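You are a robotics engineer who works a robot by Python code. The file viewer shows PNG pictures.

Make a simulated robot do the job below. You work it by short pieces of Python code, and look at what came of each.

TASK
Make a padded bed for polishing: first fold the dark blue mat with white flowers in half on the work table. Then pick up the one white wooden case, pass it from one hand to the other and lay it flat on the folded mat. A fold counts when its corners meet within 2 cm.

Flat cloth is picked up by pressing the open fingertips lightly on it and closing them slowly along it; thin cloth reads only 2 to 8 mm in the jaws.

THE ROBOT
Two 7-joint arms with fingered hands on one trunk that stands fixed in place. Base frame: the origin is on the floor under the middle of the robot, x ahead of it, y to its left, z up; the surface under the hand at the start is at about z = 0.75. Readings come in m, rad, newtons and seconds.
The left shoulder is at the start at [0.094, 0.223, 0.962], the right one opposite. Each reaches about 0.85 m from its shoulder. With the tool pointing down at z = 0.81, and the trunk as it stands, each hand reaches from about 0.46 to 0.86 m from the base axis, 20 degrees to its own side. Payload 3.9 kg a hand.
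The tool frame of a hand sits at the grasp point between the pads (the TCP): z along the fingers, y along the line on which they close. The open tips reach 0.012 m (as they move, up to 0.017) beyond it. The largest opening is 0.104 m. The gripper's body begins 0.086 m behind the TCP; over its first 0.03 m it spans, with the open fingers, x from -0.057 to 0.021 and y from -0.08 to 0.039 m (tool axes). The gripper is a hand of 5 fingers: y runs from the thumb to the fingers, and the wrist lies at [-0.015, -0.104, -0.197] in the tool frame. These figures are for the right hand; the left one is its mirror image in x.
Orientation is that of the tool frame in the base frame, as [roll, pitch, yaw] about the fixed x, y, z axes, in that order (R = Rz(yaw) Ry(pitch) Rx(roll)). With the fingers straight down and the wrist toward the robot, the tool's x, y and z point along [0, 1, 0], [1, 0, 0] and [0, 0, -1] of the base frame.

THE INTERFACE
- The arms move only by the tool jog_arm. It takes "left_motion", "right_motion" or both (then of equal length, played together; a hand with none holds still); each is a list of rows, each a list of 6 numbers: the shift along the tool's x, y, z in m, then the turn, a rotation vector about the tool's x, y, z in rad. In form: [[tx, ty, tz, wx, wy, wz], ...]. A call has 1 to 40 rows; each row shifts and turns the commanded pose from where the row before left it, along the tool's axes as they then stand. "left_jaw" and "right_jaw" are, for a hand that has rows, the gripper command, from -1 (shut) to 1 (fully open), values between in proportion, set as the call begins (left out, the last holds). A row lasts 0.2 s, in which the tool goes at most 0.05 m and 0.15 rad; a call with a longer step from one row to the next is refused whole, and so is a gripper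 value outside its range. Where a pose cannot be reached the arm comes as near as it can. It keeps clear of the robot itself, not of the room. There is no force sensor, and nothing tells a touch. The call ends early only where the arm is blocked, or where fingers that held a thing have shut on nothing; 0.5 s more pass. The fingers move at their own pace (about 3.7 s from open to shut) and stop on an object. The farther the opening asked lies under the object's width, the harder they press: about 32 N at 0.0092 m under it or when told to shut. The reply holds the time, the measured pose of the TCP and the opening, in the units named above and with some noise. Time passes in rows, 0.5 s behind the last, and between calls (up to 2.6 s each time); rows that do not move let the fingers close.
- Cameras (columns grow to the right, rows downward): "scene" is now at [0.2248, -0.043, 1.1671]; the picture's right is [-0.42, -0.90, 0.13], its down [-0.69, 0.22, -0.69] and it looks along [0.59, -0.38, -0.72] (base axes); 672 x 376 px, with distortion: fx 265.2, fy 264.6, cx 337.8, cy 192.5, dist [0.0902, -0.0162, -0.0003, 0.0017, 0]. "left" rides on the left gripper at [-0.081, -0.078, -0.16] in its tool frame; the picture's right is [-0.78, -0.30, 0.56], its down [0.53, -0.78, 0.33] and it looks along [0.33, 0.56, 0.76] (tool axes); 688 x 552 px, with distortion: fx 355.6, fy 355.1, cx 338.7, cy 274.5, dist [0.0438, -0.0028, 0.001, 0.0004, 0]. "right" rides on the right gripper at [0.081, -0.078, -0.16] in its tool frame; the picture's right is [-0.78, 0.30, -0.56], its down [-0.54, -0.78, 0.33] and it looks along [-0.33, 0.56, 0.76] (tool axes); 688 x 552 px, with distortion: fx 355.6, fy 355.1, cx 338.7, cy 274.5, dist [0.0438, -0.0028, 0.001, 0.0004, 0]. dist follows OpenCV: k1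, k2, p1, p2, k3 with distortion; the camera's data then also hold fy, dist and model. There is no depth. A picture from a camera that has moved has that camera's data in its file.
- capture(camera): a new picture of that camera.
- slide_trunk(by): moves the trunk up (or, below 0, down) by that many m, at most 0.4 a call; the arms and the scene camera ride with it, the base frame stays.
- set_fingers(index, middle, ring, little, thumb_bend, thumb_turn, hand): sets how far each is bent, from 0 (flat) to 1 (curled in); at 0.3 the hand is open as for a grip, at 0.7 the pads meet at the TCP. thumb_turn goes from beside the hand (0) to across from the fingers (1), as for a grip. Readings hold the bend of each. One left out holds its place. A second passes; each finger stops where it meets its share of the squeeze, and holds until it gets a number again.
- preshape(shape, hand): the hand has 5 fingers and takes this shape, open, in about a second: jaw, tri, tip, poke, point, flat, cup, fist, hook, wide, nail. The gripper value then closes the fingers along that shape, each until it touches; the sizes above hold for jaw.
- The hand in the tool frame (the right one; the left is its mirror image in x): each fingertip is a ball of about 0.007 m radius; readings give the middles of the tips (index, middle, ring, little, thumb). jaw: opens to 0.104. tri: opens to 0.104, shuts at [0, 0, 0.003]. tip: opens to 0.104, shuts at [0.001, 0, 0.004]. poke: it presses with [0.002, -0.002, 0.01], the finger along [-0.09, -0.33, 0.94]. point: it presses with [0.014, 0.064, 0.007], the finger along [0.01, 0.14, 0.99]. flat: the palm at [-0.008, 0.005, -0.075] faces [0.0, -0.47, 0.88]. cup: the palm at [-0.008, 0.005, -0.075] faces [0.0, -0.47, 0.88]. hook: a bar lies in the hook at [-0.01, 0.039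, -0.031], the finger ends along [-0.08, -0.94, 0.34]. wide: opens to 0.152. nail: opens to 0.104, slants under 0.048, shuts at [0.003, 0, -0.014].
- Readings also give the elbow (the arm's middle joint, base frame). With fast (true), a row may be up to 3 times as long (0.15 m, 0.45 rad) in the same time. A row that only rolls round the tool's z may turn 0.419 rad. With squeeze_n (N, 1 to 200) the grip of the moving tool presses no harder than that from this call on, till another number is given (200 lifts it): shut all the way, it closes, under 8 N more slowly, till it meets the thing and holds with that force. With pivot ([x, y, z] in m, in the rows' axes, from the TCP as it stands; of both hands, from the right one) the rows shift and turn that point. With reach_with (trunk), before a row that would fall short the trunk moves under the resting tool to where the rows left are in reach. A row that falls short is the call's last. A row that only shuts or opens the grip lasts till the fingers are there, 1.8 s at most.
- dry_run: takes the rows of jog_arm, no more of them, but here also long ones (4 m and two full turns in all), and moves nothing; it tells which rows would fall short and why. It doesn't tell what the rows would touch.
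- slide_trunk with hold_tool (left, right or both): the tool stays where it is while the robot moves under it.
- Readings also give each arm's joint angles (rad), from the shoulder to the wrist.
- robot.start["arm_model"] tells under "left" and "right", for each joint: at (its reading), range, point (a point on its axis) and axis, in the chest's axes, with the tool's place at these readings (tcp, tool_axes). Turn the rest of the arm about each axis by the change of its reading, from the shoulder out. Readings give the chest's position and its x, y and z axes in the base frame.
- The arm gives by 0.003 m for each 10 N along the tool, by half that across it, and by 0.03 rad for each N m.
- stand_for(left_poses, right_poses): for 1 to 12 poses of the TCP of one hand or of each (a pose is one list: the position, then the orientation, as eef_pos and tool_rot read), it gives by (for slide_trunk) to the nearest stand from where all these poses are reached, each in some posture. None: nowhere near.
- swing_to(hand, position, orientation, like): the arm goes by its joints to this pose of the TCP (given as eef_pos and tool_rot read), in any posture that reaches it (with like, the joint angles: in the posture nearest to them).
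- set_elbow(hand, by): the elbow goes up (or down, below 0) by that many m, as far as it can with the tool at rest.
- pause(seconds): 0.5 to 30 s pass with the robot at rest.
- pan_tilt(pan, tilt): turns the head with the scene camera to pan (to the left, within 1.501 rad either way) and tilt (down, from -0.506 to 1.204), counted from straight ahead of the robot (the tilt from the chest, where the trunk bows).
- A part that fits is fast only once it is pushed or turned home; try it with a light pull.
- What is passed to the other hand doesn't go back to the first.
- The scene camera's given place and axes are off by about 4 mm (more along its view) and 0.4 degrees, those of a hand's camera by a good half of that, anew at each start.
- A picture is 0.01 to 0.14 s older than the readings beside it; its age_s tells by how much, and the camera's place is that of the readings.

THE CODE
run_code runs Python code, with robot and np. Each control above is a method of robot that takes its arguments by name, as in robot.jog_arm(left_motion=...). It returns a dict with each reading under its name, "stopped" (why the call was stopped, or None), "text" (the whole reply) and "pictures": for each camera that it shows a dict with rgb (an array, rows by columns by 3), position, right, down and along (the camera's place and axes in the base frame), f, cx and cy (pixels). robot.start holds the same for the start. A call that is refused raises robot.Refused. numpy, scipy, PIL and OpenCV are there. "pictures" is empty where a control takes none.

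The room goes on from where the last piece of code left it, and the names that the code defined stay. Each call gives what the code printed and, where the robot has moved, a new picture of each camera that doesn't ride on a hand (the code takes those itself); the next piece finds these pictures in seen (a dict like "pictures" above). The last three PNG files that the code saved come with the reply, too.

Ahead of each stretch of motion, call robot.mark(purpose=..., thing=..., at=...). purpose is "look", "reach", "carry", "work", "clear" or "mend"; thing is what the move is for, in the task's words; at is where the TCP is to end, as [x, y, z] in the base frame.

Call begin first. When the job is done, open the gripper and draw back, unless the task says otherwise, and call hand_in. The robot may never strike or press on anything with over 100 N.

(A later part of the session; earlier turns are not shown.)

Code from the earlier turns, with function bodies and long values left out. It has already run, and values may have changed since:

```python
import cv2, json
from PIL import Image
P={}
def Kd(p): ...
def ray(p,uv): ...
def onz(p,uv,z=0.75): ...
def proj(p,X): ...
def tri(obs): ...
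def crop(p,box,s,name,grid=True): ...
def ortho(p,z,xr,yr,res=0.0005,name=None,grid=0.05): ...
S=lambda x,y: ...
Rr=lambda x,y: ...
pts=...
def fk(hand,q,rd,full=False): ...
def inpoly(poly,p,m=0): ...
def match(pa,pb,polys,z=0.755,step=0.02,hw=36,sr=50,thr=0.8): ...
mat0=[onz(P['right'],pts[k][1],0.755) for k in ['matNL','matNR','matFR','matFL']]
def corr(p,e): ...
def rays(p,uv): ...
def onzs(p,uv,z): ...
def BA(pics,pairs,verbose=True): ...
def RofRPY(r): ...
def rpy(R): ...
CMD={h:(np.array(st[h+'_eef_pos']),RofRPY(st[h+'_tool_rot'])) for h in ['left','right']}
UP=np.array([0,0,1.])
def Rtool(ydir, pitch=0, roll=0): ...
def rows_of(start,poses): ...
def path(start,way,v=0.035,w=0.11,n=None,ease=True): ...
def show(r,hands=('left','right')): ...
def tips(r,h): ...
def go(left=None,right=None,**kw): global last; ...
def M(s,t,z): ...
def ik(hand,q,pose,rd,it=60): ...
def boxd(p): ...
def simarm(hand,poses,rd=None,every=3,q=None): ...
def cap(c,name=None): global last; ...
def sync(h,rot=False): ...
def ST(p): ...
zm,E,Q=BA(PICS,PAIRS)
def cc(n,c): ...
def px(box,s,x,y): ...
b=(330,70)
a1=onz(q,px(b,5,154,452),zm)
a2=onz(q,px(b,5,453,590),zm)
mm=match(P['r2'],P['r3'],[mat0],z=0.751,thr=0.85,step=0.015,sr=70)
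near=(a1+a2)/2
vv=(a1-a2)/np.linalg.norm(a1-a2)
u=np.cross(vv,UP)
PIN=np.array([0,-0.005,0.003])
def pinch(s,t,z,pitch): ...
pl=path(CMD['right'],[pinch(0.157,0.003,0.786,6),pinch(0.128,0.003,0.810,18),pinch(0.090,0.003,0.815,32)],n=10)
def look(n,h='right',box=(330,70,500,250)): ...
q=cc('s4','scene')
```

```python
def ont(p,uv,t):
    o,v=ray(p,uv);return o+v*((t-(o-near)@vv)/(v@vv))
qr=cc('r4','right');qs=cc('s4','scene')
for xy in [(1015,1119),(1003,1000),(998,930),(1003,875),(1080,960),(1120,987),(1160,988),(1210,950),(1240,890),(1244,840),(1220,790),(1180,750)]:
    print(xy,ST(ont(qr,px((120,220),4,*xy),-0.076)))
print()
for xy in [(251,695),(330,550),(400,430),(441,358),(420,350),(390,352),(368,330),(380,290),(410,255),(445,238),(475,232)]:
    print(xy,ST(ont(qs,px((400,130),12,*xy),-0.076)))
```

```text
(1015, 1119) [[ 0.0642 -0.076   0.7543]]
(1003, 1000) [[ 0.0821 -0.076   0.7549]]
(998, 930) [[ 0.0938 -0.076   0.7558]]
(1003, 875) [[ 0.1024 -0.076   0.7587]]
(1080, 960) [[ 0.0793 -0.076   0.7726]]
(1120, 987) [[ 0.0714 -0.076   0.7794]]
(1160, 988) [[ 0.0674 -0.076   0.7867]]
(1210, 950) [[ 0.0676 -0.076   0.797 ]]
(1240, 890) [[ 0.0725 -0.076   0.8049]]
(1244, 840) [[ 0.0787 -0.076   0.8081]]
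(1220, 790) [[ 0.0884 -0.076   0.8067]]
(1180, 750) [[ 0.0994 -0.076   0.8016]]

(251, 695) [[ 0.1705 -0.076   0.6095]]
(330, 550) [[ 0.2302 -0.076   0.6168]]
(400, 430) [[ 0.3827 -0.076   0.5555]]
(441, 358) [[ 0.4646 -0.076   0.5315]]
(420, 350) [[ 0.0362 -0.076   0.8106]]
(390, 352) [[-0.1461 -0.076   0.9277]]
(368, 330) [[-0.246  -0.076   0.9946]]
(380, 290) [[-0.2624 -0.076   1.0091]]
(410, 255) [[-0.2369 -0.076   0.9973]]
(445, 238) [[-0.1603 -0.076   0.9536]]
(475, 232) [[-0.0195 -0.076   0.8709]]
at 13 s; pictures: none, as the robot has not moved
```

```python
import time, copy, scipy.sparse as sp
NX,NY=25,17;LX,LY=0.233,0.157;hx,hy=LX/(NX-1),LY/(NY-1)
idx=np.arange(NX*NY).reshape(NX,NY)
X0=np.array([[i*hx,j*hy-LY/2,0] for i in range(NX) for j in range(NY)])
Ed=[(idx[:-1],idx[1:],1),(idx[:,:-1],idx[:,1:],1),(idx[:-1,:-1],idx[1:,1:],.1),(idx[1:,:-1],idx[:-1,1:],.1)]
ea=np.concatenate([e[0].ravel() for e in Ed]);eb=np.concatenate([e[1].ravel() for e in Ed]);ek=np.concatenate([np.full(e[0].size,e[2]) for e in Ed])
D=sp.csr_matrix((np.r_[-np.ones(len(ea)),np.ones(len(ea))],(np.r_[np.arange(len(ea)),np.arange(len(ea))],np.r_[ea,eb])));DT=D.T.tocsr()
l0=np.linalg.norm(D@X0,axis=1)
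d1=lambda n:sp.diags([-1,1],[0,1],shape=(n-1,n));d2=lambda n:sp.diags([1,-2,1],[0,1,2],shape=(n-2,n))
Buu=sp.kron(d2(NX),sp.eye(NY))/hx**2;Bvv=sp.kron(sp.eye(NX),d2(NY))/hy**2;Buv=sp.kron(d1(NX),d1(NY))/hx/hy
KB=(Buu.T@Buu+Bvv.T@Bvv+2*Buv.T@Buv).tocsr()
pin=np.array([idx[18,8],idx[19,8],idx[18,9],idx[21,8],idx[22,8],idx[22,9],idx[22,7],idx[18,7]])
pinloc=np.array([[-.001,0,0],[-.0015,0,.0097],[-.002,.0098,0],[.003,0,.0097],[.001,0,0],[.001,.0098,0],[.001,-.0098,0],[-.003,-.0098,0]])
def hand2w(loc,s,z,pitch):
    a=np.radians(pitch);c_,s_=np.cos(a),np.sin(a)
    return np.c_[s+loc[:,0]*c_-loc[:,2]*s_,loc[:,1],z+loc[:,0]*s_+loc[:,2]*c_]
def sim(S_,c,T,pinf=None,sph=None,damp=8,mu=0.7,dt=2.5e-4):
    x,v=S_[0].copy(),S_[1].copy();n=int(T/dt);K=KB*(9.81*c**3);ks=4e6*ek
    for k in range(n):
        d=D@x;l=np.sqrt((d*d).sum(1))
        a=-(DT@(d*(ks*(1-l0/l))[:,None]))-K@(x+0.003*v);a[:,2]-=9.81
        v=(v+a*dt)*(1-damp*dt)
        if sph is not None:
            if k%8==0: C_=sph(k/n)
            for cen in C_:
                e=x-cen;dd=np.sqrt((e*e).sum(1));m=dd<0.008
                if m.any(): v[m]+=e[m]*((0.008/dd[m]-1)*2e5*dt)[:,None]
        jn=np.maximum(0,-(x[:,2]/dt+v[:,2]));v[:,2]+=jn
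        vt=np.sqrt(v[:,0]**2+v[:,1]**2)+1e-12;v[:,:2]*=np.maximum(0,1-mu*jn/vt)[:,None]
        if pinf is not None: v[pin]=(pinf((k+1)/n)-x[pin])/dt
        x=x+v*dt
    return x,v
def traj(keys):
    K_=np.array(keys,float);t=np.linspace(0,0.8,len(K_))
    return lambda f:hand2w(pinloc,*[np.interp(f,t,K_[:,i]) for i in range(3)])
def draw(states,name,obs=None):
    im=np.full((260*len(states),620*len(states[0]),3),255,np.uint8)
    for i,row in enumerate(states):
        for j,(lab,x) in enumerate(row):
            f=lambda P_:np.c_[j*620+60+P_[:,0]*2300,i*260+240-P_[:,-1]*2300].astype(np.int32)
            cv2.polylines(im,[f(x[idx[:,0]])],False,(0,160,0),2);cv2.polylines(im,[f(x[idx[:,8]])],False,(0,0,255),1);cv2.putText(im,lab,(j*620+10,i*260+20),0,.6,(0,0,0),1)
            if obs is not None and j==len(row)-1:
                for p in f(obs): cv2.circle(im,tuple(int(k) for k in p),3,(255,0,0),-1)
    Image.fromarray(im).save(name)
obs=np.array([ST(ont(qr,px((120,220),4,*xy),-0.076))[0] for xy in [(1015,1119),(1003,1000),(998,930),(1003,875),(1080,960),(1120,987),(1160,988),(1210,950),(1240,890),(1244,840),(1220,790),(1180,750)]])-[0,0,0.752]
t0=time.time();SS={};out=[]
for c in [0.012,0.018,0.025]:
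    x=X0.copy();x[idx[19:22].ravel(),2]+=0.002
    tgt=hand2w(pinloc,0.17,0.008,0)
    def pf(f):
        g=min(1,f/0.7);p=X0[pin]+(tgt-X0[pin])*g;p[:,2]=tgt[:,2]*np.sqrt(g);return p
    s1=sim((x,0*x),c,0.6,pf)
    s2=sim(s1,c,1.2,traj([(0.17,.008,0),(0.157,.03,6),(0.128,.054,18),(0.092,.06,32)]))
    SS[c]=s2;out.append([(f'c={c}',s1[0]),('',s2[0])])
print(time.time()-t0);draw(out,'a.png',obs)
```

```text
2.3805761337280273
at 13 s; pictures: a.png
```

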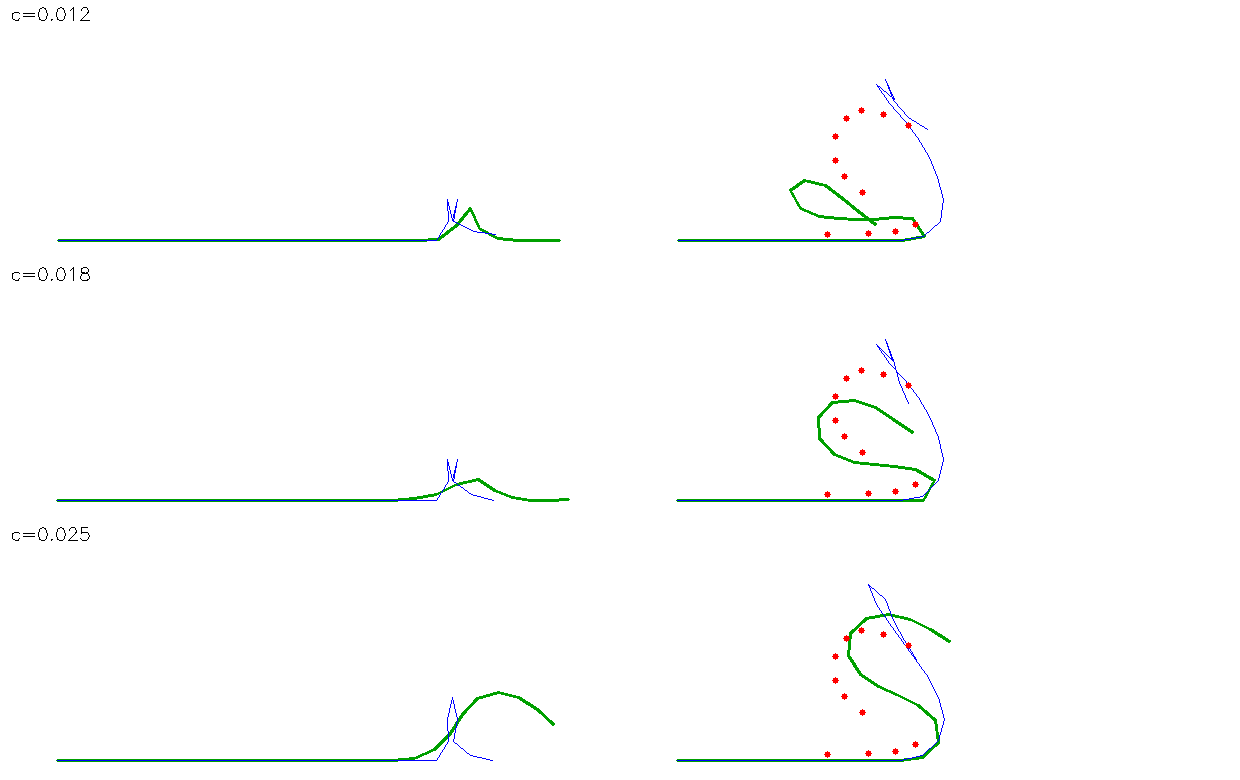

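```python
Bs=sp.vstack([Buu,Bvv]).tocsr();BsT=Bs.T.tocsr();KT=(2*Buv.T@Buv).tocsr()
def sim(S_,c,T,pinf=None,sph=None,damp=8,mu=0.7,dt=2e-4):
    x,v=S_[0].copy(),S_[1].copy();n=int(T/dt);B=9.81*c**3;ks=4e6*ek
    for k in range(n):
        d=D@x;l=np.sqrt((d*d).sum(1));xv=x+0.002*v
        kap=Bs@xv;sn=np.clip(np.sqrt((kap*kap).sum(1))*hx/2,1e-4,0.985);g=np.arcsin(sn)/sn/np.sqrt(1-sn*sn)
        a=-(DT@(d*(ks*(1-l0/l))[:,None]))-B*(BsT@(kap*g[:,None])+KT@xv);a[:,2]-=9.81
        v=(v+a*dt)*(1-damp*dt)
        if sph is not None:
            if k%8==0: C_=sph(k/n)
            e=x[:,None]-C_[None];dd=np.sqrt((e*e).sum(2))
            v+=(e*(np.maximum(0.008/dd-1,0)*2e5*dt)[:,:,None]).sum(1)
        jn=np.maximum(0,-(x[:,2]/dt+v[:,2]));v[:,2]+=jn
        vt=np.sqrt(v[:,0]**2+v[:,1]**2)+1e-12;v[:,:2]*=np.maximum(0,1-mu*jn/vt)[:,None]
        if pinf is not None: v[pin]=(pinf((k+1)/n)-x[pin])/dt
        x=x+v*dt
    return x,v
SS={};out=[]
for c in [0.016,0.02,0.024]:
    x=X0.copy();x[idx[19:22].ravel(),2]+=0.002
    tgt=hand2w(pinloc,0.17,0.008,0)
    s1=sim((x,0*x),c,0.6,pf)
    SS[c]=sim(s1,c,1.2,traj([(0.17,.008,0),(0.157,.03,6),(0.128,.054,18),(0.092,.06,32)]))
    out.append([(f'c={c}',s1[0]),('',SS[c][0])])
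draw(out,'a.png',obs)
def handsph(s,z,pitch,w):
    th=[[-.009-w/2,0,0],[-.010-w/2,0,.01],[-.013-w/2,0,.02],[-.018-w/2,0,.03],[-.024-w/2,0,.04]]
    fi=[[.009+w/2+.55*h,t,h] for t in (.006,-.011,-.028) for h in (0,.01,.02,.03)]
    return hand2w(np.array(th+fi),s,z,pitch)
out=[]
for c in SS:
  for fin in [(0.056,0.03,50)]:
    s3=sim(SS[c],c,0.8,traj([(0.092,.06,32),(0.07,0.048,43),fin]))
    a=np.radians(fin[2])
    s4=sim(s3,c,1.2,None,lambda f:handsph(fin[0]+.02*f*np.cos(a),fin[1]+.02*f*np.sin(a),fin[2],.06*f))
    s5=sim(s4,c,1.2,None,lambda f:handsph(fin[0]+.02*np.cos(a)-0.15*f,fin[1]+.02*np.sin(a)+0.04*f,fin[2],.06))
    x=s5[0];print(c,fin,x[idx[-1,[0,-1]]]-x[idx[0,[0,-1]]])
    out.append([(f'c={c} {fin}',s3[0]),('',s4[0]),('',s5[0])])
draw(out,'b.png')
```

```text
0.016 (0.056, 0.03, 50) [[0.0753 0.0013 0.    ]
 [0.0753 0.0013 0.    ]]
0.02 (0.056, 0.03, 50) [[ 0.0814  0.0019  0.    ]
 [ 0.0898  0.0016 -0.    ]]
0.024 (0.056, 0.03, 50) [[-0.0058  0.0027  0.    ]
 [-0.0015  0.0027  0.    ]]
at 13 s; pictures: a.png, b.png
```

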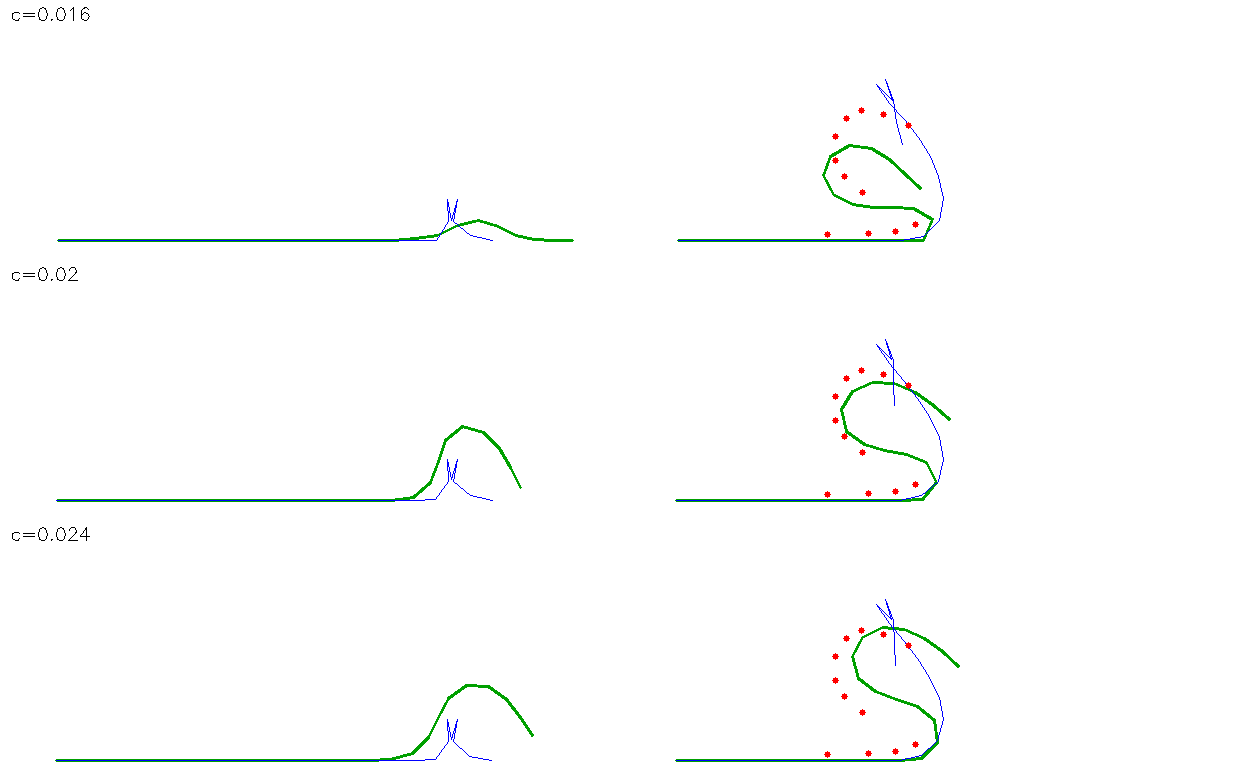

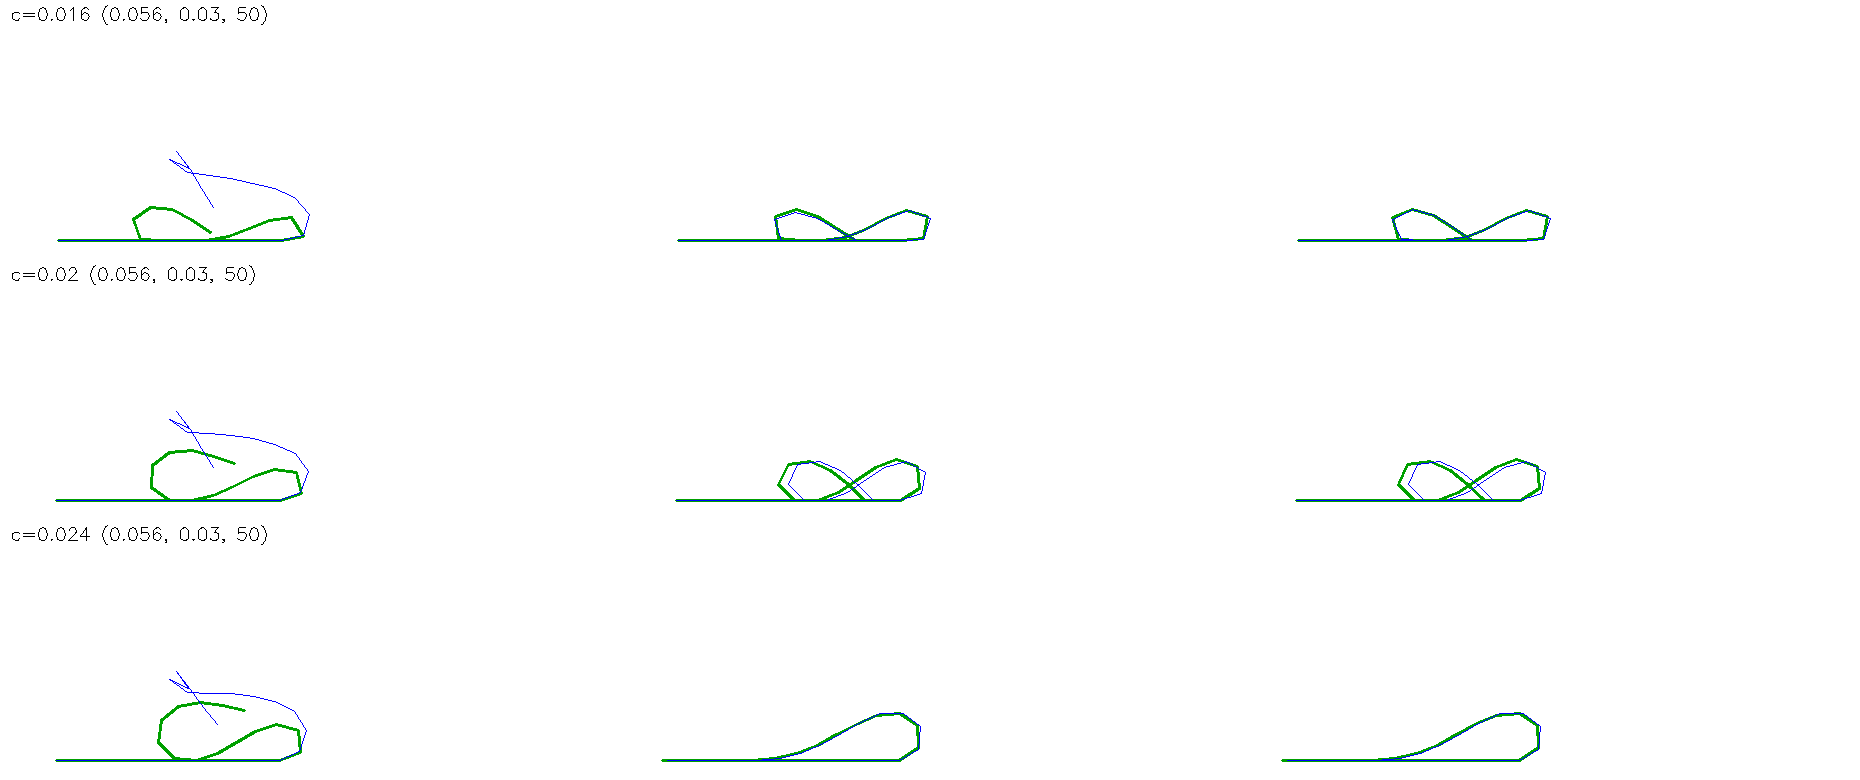

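```python
def sim(S_,c,T,pinf=None,sph=None,damp=8,mu=0.7,dt=2e-4,muf=1.0):
    x,v=S_[0].copy(),S_[1].copy();n=int(T/dt);B=9.81*c**3;ks=4e6*ek
    for k in range(n):
        d=D@x;l=np.sqrt((d*d).sum(1));xv=x+0.002*v
        kap=Bs@xv;sn=np.clip(np.sqrt((kap*kap).sum(1))*hx/2,1e-4,0.985);g=np.arcsin(sn)/sn/np.sqrt(1-sn*sn)
        a=-(DT@(d*(ks*(1-l0/l))[:,None]))-B*(BsT@(kap*g[:,None])+KT@xv);a[:,2]-=9.81
        v=(v+a*dt)*(1-damp*dt)
        if sph is not None:
            if k%20==0:
                C_=sph(k/n);V_=(sph((k+20)/n)-C_)/(20*dt)
                dd=np.linalg.norm(x[:,None]-C_[None],axis=2);I_=np.where(dd.min(1)<0.012)[0];J_=dd.argmin(1)[I_]
            C_=C_+V_*dt
            if len(I_):
                e=x[I_]-C_[J_];dd=np.sqrt((e*e).sum(1));nn=e/dd[:,None];j=np.maximum(0.008-dd,0)*2e5*dt
                vr=v[I_]-V_[J_];vr-=nn*(vr*nn).sum(1)[:,None];m=np.sqrt((vr*vr).sum(1))+1e-12
                v[I_]+=nn*j[:,None]-vr*np.minimum(1,muf*j/m)[:,None]
        jn=np.maximum(0,-(x[:,2]/dt+v[:,2]));v[:,2]+=jn
        vt=np.sqrt(v[:,0]**2+v[:,1]**2)+1e-12;v[:,:2]*=np.maximum(0,1-mu*jn/vt)[:,None]
        if pinf is not None: v[pin]=(pinf((k+1)/n)-x[pin])/dt
        x=x+v*dt
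    return x,v
def handF(s,z,pitch,w):  # by finger tip centre
    th=[[-.018-w-a_,0,h] for a_,h in ((0,0),(0,.005),(.001,.01),(.002,.015),(.004,.02),(.009,.03),(.015,.04))]
    fi=[[.55*h,t,h+dz] for t,dz in ((.006,0),(-.011,0),(-.028,.004)) for h in (0,.005,.01,.015,.02,.03)]
    return hand2w(np.array(th+fi),s,z,pitch)
def keyf(keys):
    K_=np.array(keys,float);t=np.linspace(0,1,len(K_))
    return lambda f:handF(*[np.interp(f,t,K_[:,i]) for i in range(4)])
def test(fin,k1,k2,name,cs=None):
    out=[]
    for c in cs or SS:
        s3=sim(SS[c],c,0.8,traj([(0.092,.06,32),(0.068,0.045,(32+fin[2])/2),fin]))
        a=np.radians(fin[2]);k0=(fin[0]+.009*np.cos(a),fin[1]+.009*np.sin(a),fin[2],0.003)
        s4=sim(s3,c,1.5,None,keyf([k0]+k1))
        s5=sim(s4,c,1.5,None,keyf([k1[-1]]+k2))
        x=s5[0];print(c,fin,(x[idx[-1,[0,-1]]]-x[idx[0,[0,-1]]])[:,0])
        out.append([(f'c={c} {fin}',s3[0]),('',s4[0]),('',s5[0])])
    draw(out,name)
test((0.054,0.024,45),[(0.052,.028,25,.025),(0.044,.027,12,.045)],[(0.015,.027,0,.05),(-0.02,.05,0,.05),(-0.04,.1,0,.05)],'a.png')
test((0.054,0.018,35),[(0.052,.02,12,.025),(0.044,.018,3,.045)],[(0.015,.02,0,.05),(-0.02,.05,0,.05),(-0.04,.1,0,.05)],'b.png')
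test((0.05,0.035,50),[(0.045,.045,50,.025),(0.03,.05,40,.045)],[(0.0,.06,30,.05),(-0.03,.08,30,.05),(-0.04,.12,30,.05)],'c.png')
```

```text
0.016 (0.054, 0.024, 45) [0.0727 0.0762]
0.02 (0.054, 0.024, 45) [-0.0312 -0.0319]
0.024 (0.054, 0.024, 45) [-0.029  -0.0191]
0.016 (0.054, 0.018, 35) [0.0547 0.0671]
0.02 (0.054, 0.018, 35) [-0.0122 -0.0204]
0.024 (0.054, 0.018, 35) [-0.0237 -0.0236]
0.016 (0.05, 0.035, 50) [0.0743 0.0758]
0.02 (0.05, 0.035, 50) [0.0791 0.0803]
0.024 (0.05, 0.035, 50) [-0.1708 -0.1704]
at 13 s; pictures: a.png, b.png, c.png
```

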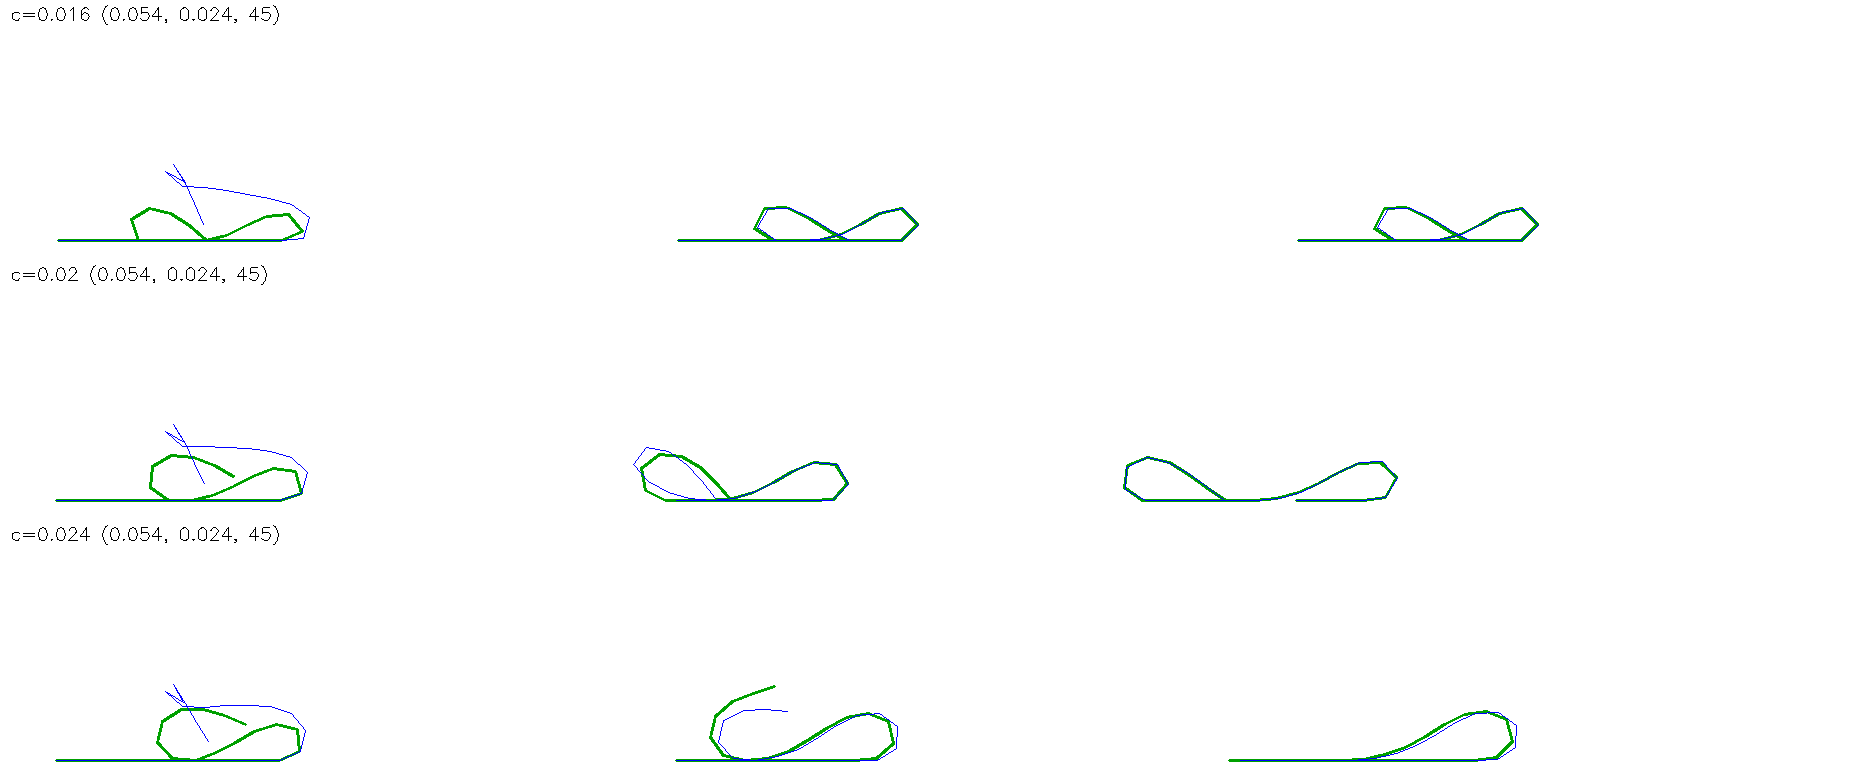

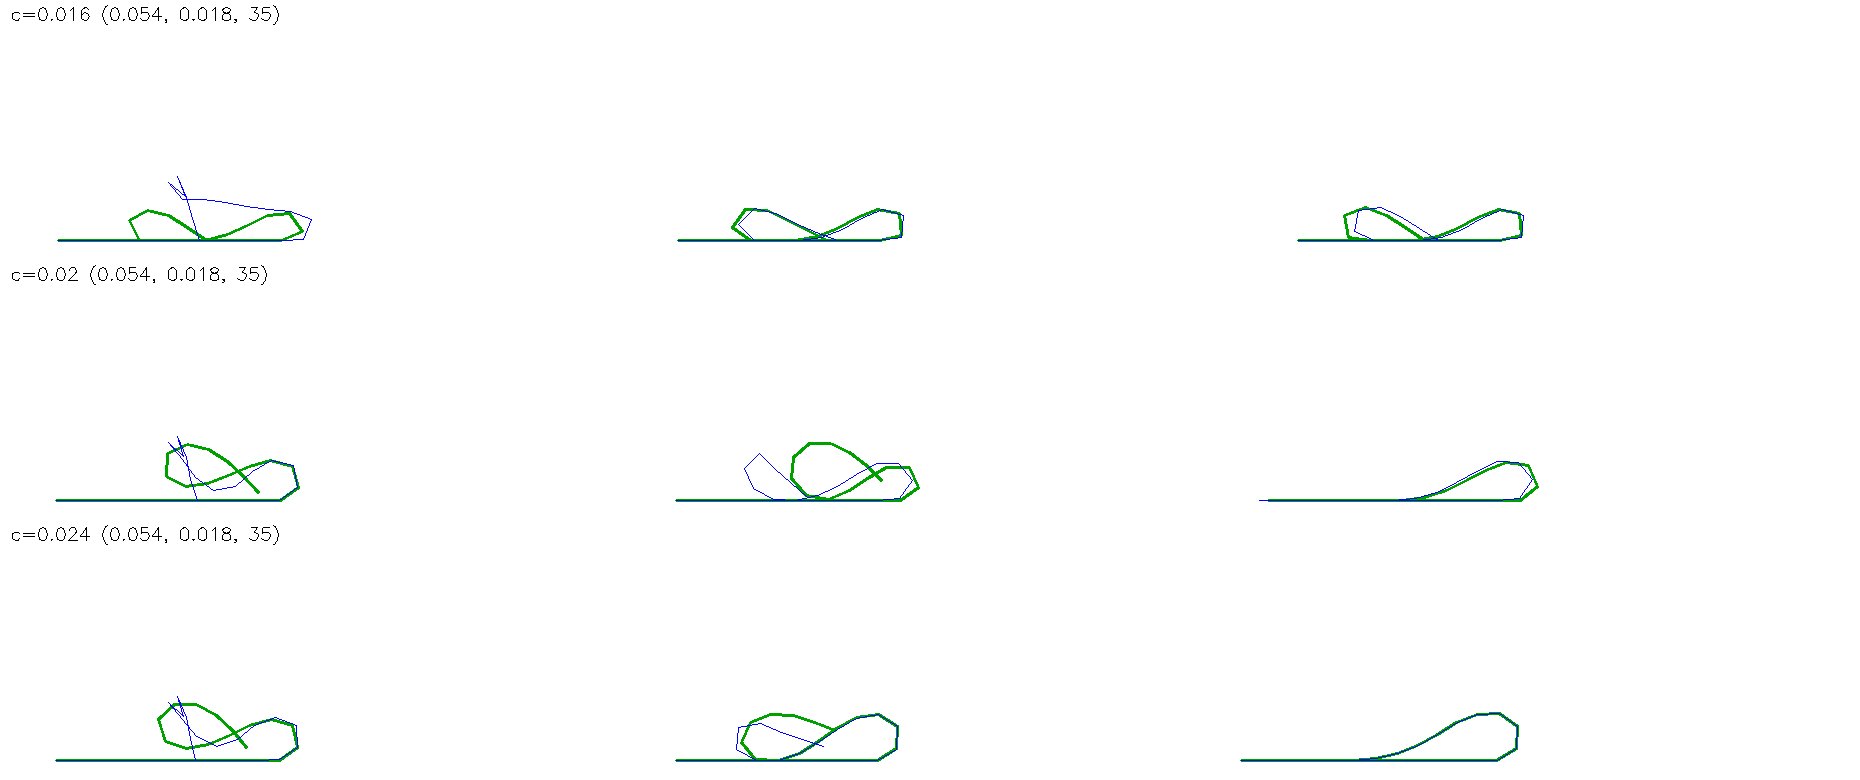

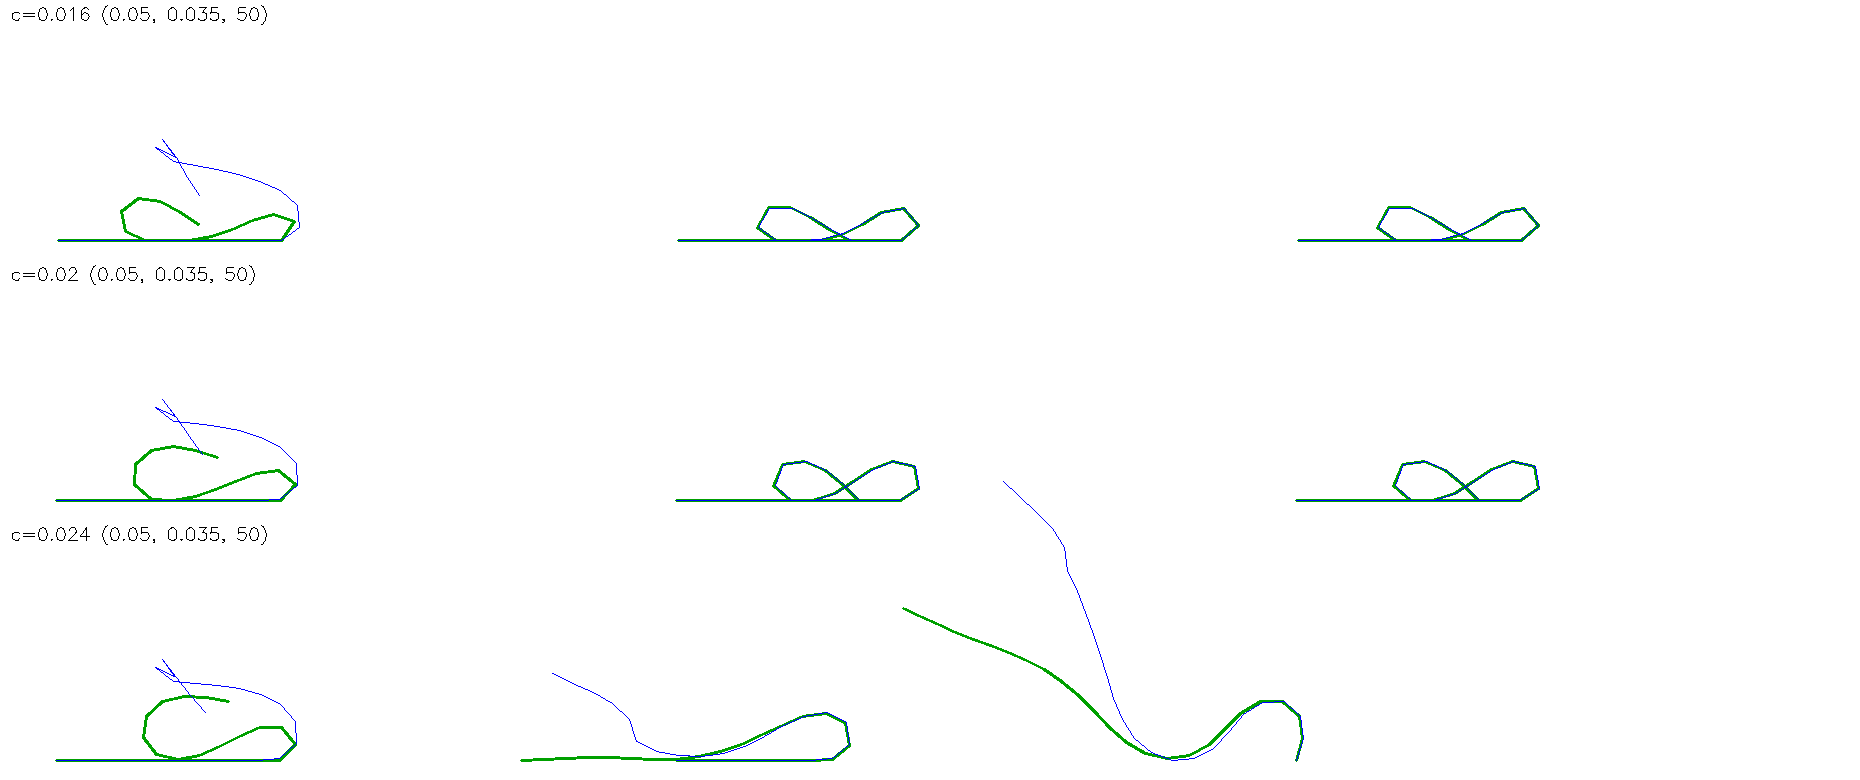

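```python
def up1(n):
    A=np.zeros((2*n-1,n))
    for i in range(2*n-1): A[i,i//2]+=.5;A[i,(i+1)//2]+=.5
    return sp.csr_matrix(A)
WS=sp.kron(up1(NX),up1(NY)).tocsr()
def sim(S_,c,T,pinf=None,sph=None,damp=8,mu=0.7,dt=2e-4,muf=0.9):
    x,v=S_[0].copy(),S_[1].copy();n=int(T/dt);B=9.81*c**3;ks=4e6*ek
    for k in range(n):
        d=D@x;l=np.sqrt((d*d).sum(1));xv=x+0.002*v
        kap=Bs@xv;sn=np.clip(np.sqrt((kap*kap).sum(1))*hx/2,1e-4,0.985);g=np.arcsin(sn)/sn/np.sqrt(1-sn*sn)
        a=-(DT@(d*(ks*(1-l0/l))[:,None]))-B*(BsT@(kap*g[:,None])+KT@xv);a[:,2]-=9.81
        v=(v+a*dt)*(1-damp*dt)
        if sph is not None:
            if k%20==0:
                C_=sph(k/n);V_=(sph((k+20)/n)-C_)/(20*dt);xs=WS@x
                dd=(xs*xs).sum(1)[:,None]+(C_*C_).sum(1)[None]-2*xs@C_.T;I_=np.where(dd.min(1)<0.011**2)[0];J_=dd.argmin(1)[I_];Wi=WS[I_];WiT=Wi.T.tocsr()
            C_=C_+V_*dt
            if len(I_):
                e=Wi@x-C_[J_];dd=np.sqrt((e*e).sum(1));nn=e/dd[:,None];j=np.maximum(0.0085-dd,0)*4e5*dt
                vr=Wi@v-V_[J_];vr-=nn*(vr*nn).sum(1)[:,None];m=np.sqrt((vr*vr).sum(1))+1e-12
                v+=WiT@(nn*j[:,None]-vr*np.minimum(0.5,muf*j/m)[:,None])
        jn=np.maximum(0,-(x[:,2]/dt+v[:,2]));v[:,2]+=jn
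        vt=np.sqrt(v[:,0]**2+v[:,1]**2)+1e-12;v[:,:2]*=np.maximum(0,1-mu*jn/vt)[:,None]
        if pinf is not None: v[pin]=(pinf((k+1)/n)-x[pin])/dt
        x=x+v*dt
    return x,v
def trajS(keys):
    K_=np.array(keys,float);t=np.linspace(0,0.8,len(K_))
    def f_(f):
        s,z,p=[np.interp(f,t,K_[:,i]) for i in range(3)];a=np.radians(p)
        return handF(s+.0095*np.cos(a),z+.0095*np.sin(a),p,0.001)
    return f_
SS={};out=[];kk=[(0.17,.008,0),(0.157,.03,6),(0.128,.054,18),(0.092,.06,32)]
for c in [0.013,0.017,0.021,0.024]:
    x=X0.copy();x[idx[19:22].ravel(),2]+=0.002
    s1=sim((x,0*x),c,0.6,pf)
    SS[c]=sim(s1,c,1.2,traj(kk),trajS(kk))
    out.append([(f'c={c}',s1[0]),('',SS[c][0])])
draw(out,'a.png',obs)
def test(fin,k1,k2,name,cs=None):
    out=[]
    for c in cs or SS:
        kk=[(0.092,.06,32),(fin[0]+0.008,0.042,(32+fin[2])/2),fin]
        s3=sim(SS[c],c,0.8,traj(kk),trajS(kk))
        a=np.radians(fin[2]);k0=(fin[0]+.0095*np.cos(a),fin[1]+.0095*np.sin(a),fin[2],0.001)
        s4=sim(s3,c,1.5,None,keyf([k0]+k1))
        s5=sim(s4,c,1.2,None,keyf([k1[-1]]+k2))
        x=s5[0];print(c,fin,(x[idx[-1,[0,-1]]]-x[idx[0,[0,-1]]])[:,0])
        out.append([(f'c={c} {fin}',s3[0]),('',s4[0]),('',s5[0])])
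    draw(out,name)
test((0.064,0.014,25),[(0.064,.014,6,.025),(0.05,.014,0,.05)],[(0.04,.022,0,.05),(0.04,.06,0,.05),(0.04,.1,0,.05)],'b.png')
test((0.058,0.018,45),[(0.06,.021,15,.025),(0.05,.018,5,.05)],[(0.04,.022,0,.05),(0.04,.06,0,.05),(0.04,.1,0,.05)],'c.png')
```

```text
0.013 (0.064, 0.014, 25) [0.0828 0.0326]
0.017 (0.064, 0.014, 25) [0.0858 0.0345]
0.021 (0.064, 0.014, 25) [0.0884 0.0318]
0.024 (0.064, 0.014, 25) [-0.0188 -0.0199]
0.013 (0.058, 0.018, 45) [0.0794 0.0186]
0.017 (0.058, 0.018, 45) [0.0859 0.0345]
0.021 (0.058, 0.018, 45) [0.0888 0.0322]
0.024 (0.058, 0.018, 45) [-0.0242 -0.0254]
at 13 s; pictures: a.png, b.png, c.png
```

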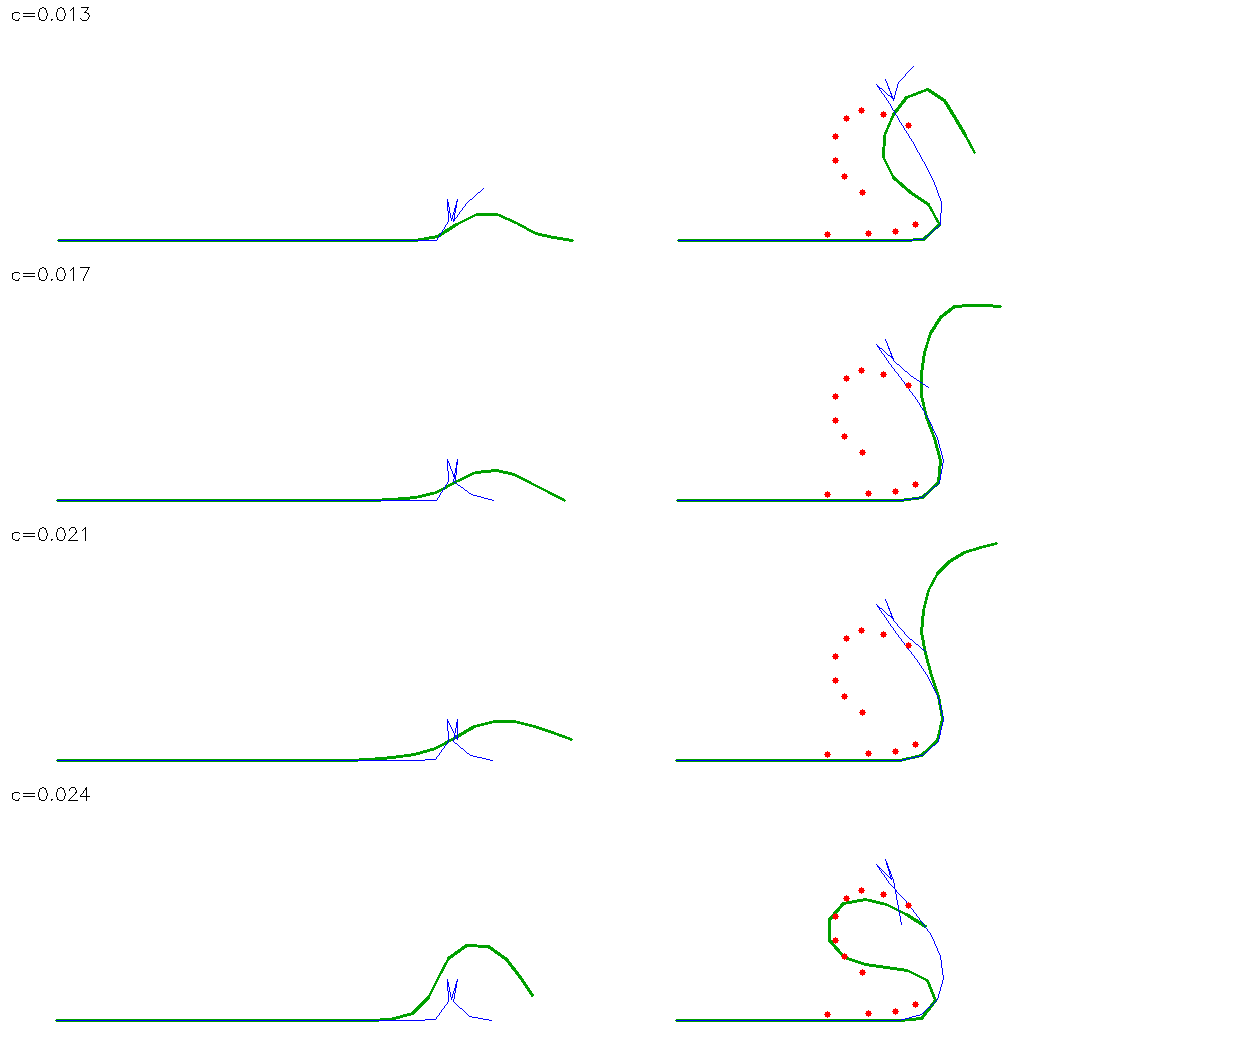

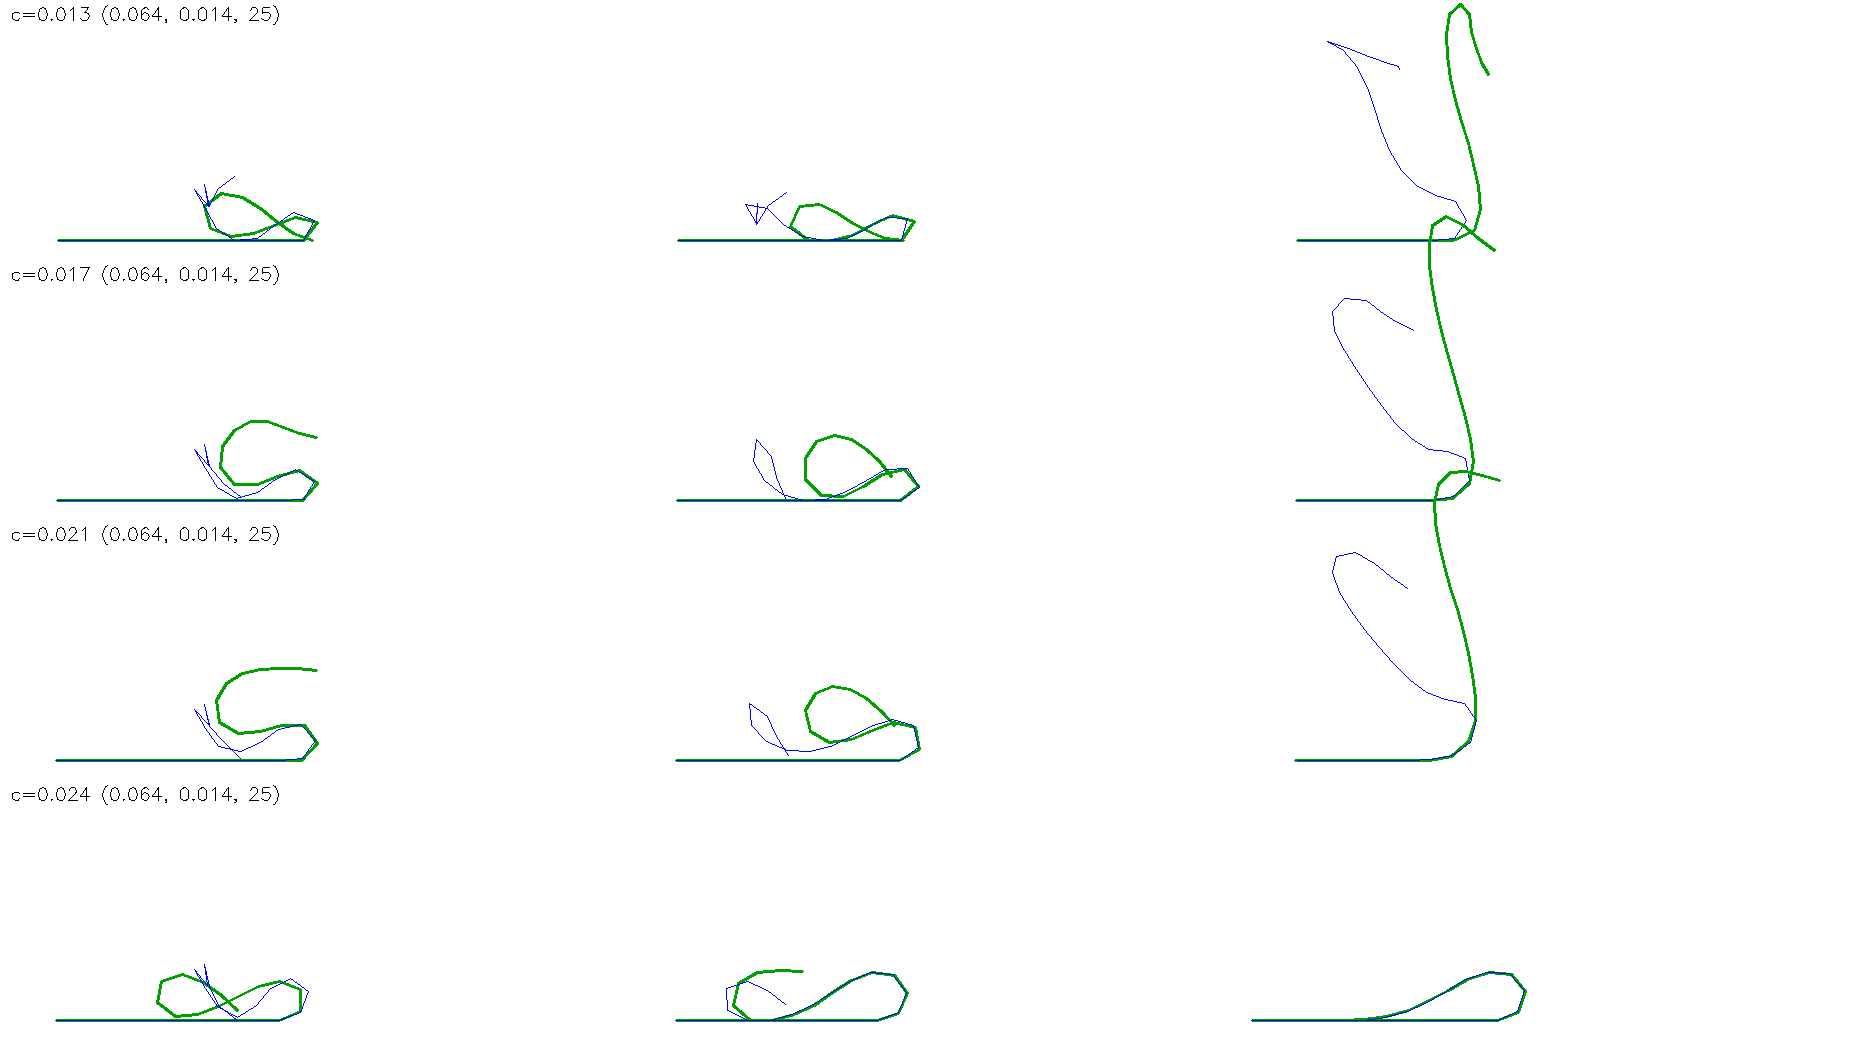

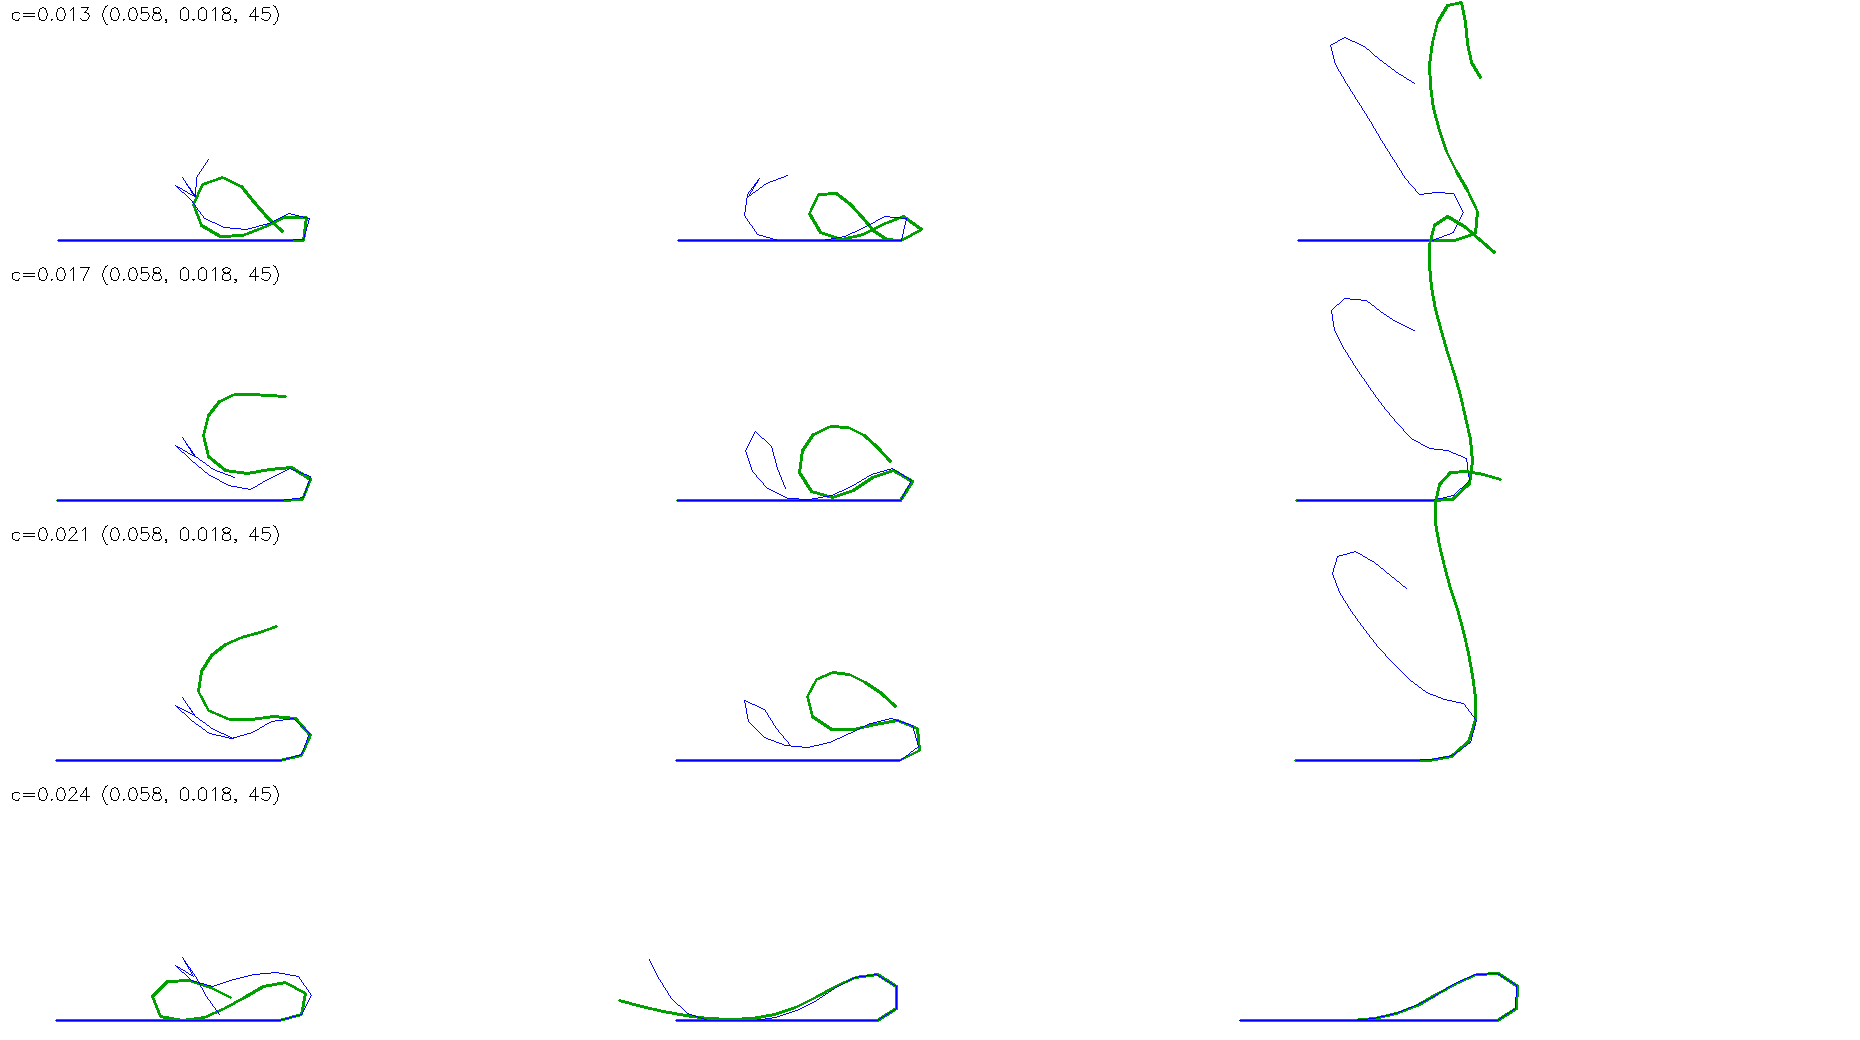

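```python
sync('right')
pl=path(CMD['right'],[pinch(0.070,0.003,0.797,37),pinch(0.061,0.003,0.773,40)],n=6)
print(robot.dry_run(right_motion=rows_of(CMD['right'],pl))['text'])
r=go(right=pl);print(ST(tips(r,'right')))
look('5');crop(P['r5'],(100,200,500,520),3,'b.png')
```

```text
every row is in reach
right fingertips at the last pose, as now bent (base frame): [[0.63, -0.456, 0.779], [0.614, -0.464, 0.779], [0.599, -0.471, 0.779], [0.582, -0.474, 0.789], [0.619, -0.449, 0.771]]
t 14.3 stopped None
right [ 0.621  -0.4561  0.7807] err [ 0.0003 -0.0008  0.0022] rot err [-0.0009  0.0006  0.0038] w 0.0 elbow [0.3202, -0.4329, 1.0762] q [-0.735, 2.421, 0.456, 1.848, -2.581, 1.531, -0.775]
  tips [[0.0061, 0.004, 0.0044], [-0.0114, 0.0025, 0.0016], [-0.0267, 0.0002, 0.0003], [-0.0436, 0.0012, -0.0122], [0.0011, -0.0096, 0.0019]] bend [0.7, 0.72, 0.72, 0.72, 0.67, 1.0]
[[ 0.0696  0.0089  0.7799]
 [ 0.0667 -0.0086  0.7811]
 [ 0.0642 -0.0239  0.7806]
 [ 0.057  -0.0408  0.7909]
 [ 0.0576  0.0039  0.7731]]
at 14 s; pictures: scene, r.png, a.png, b.png
```

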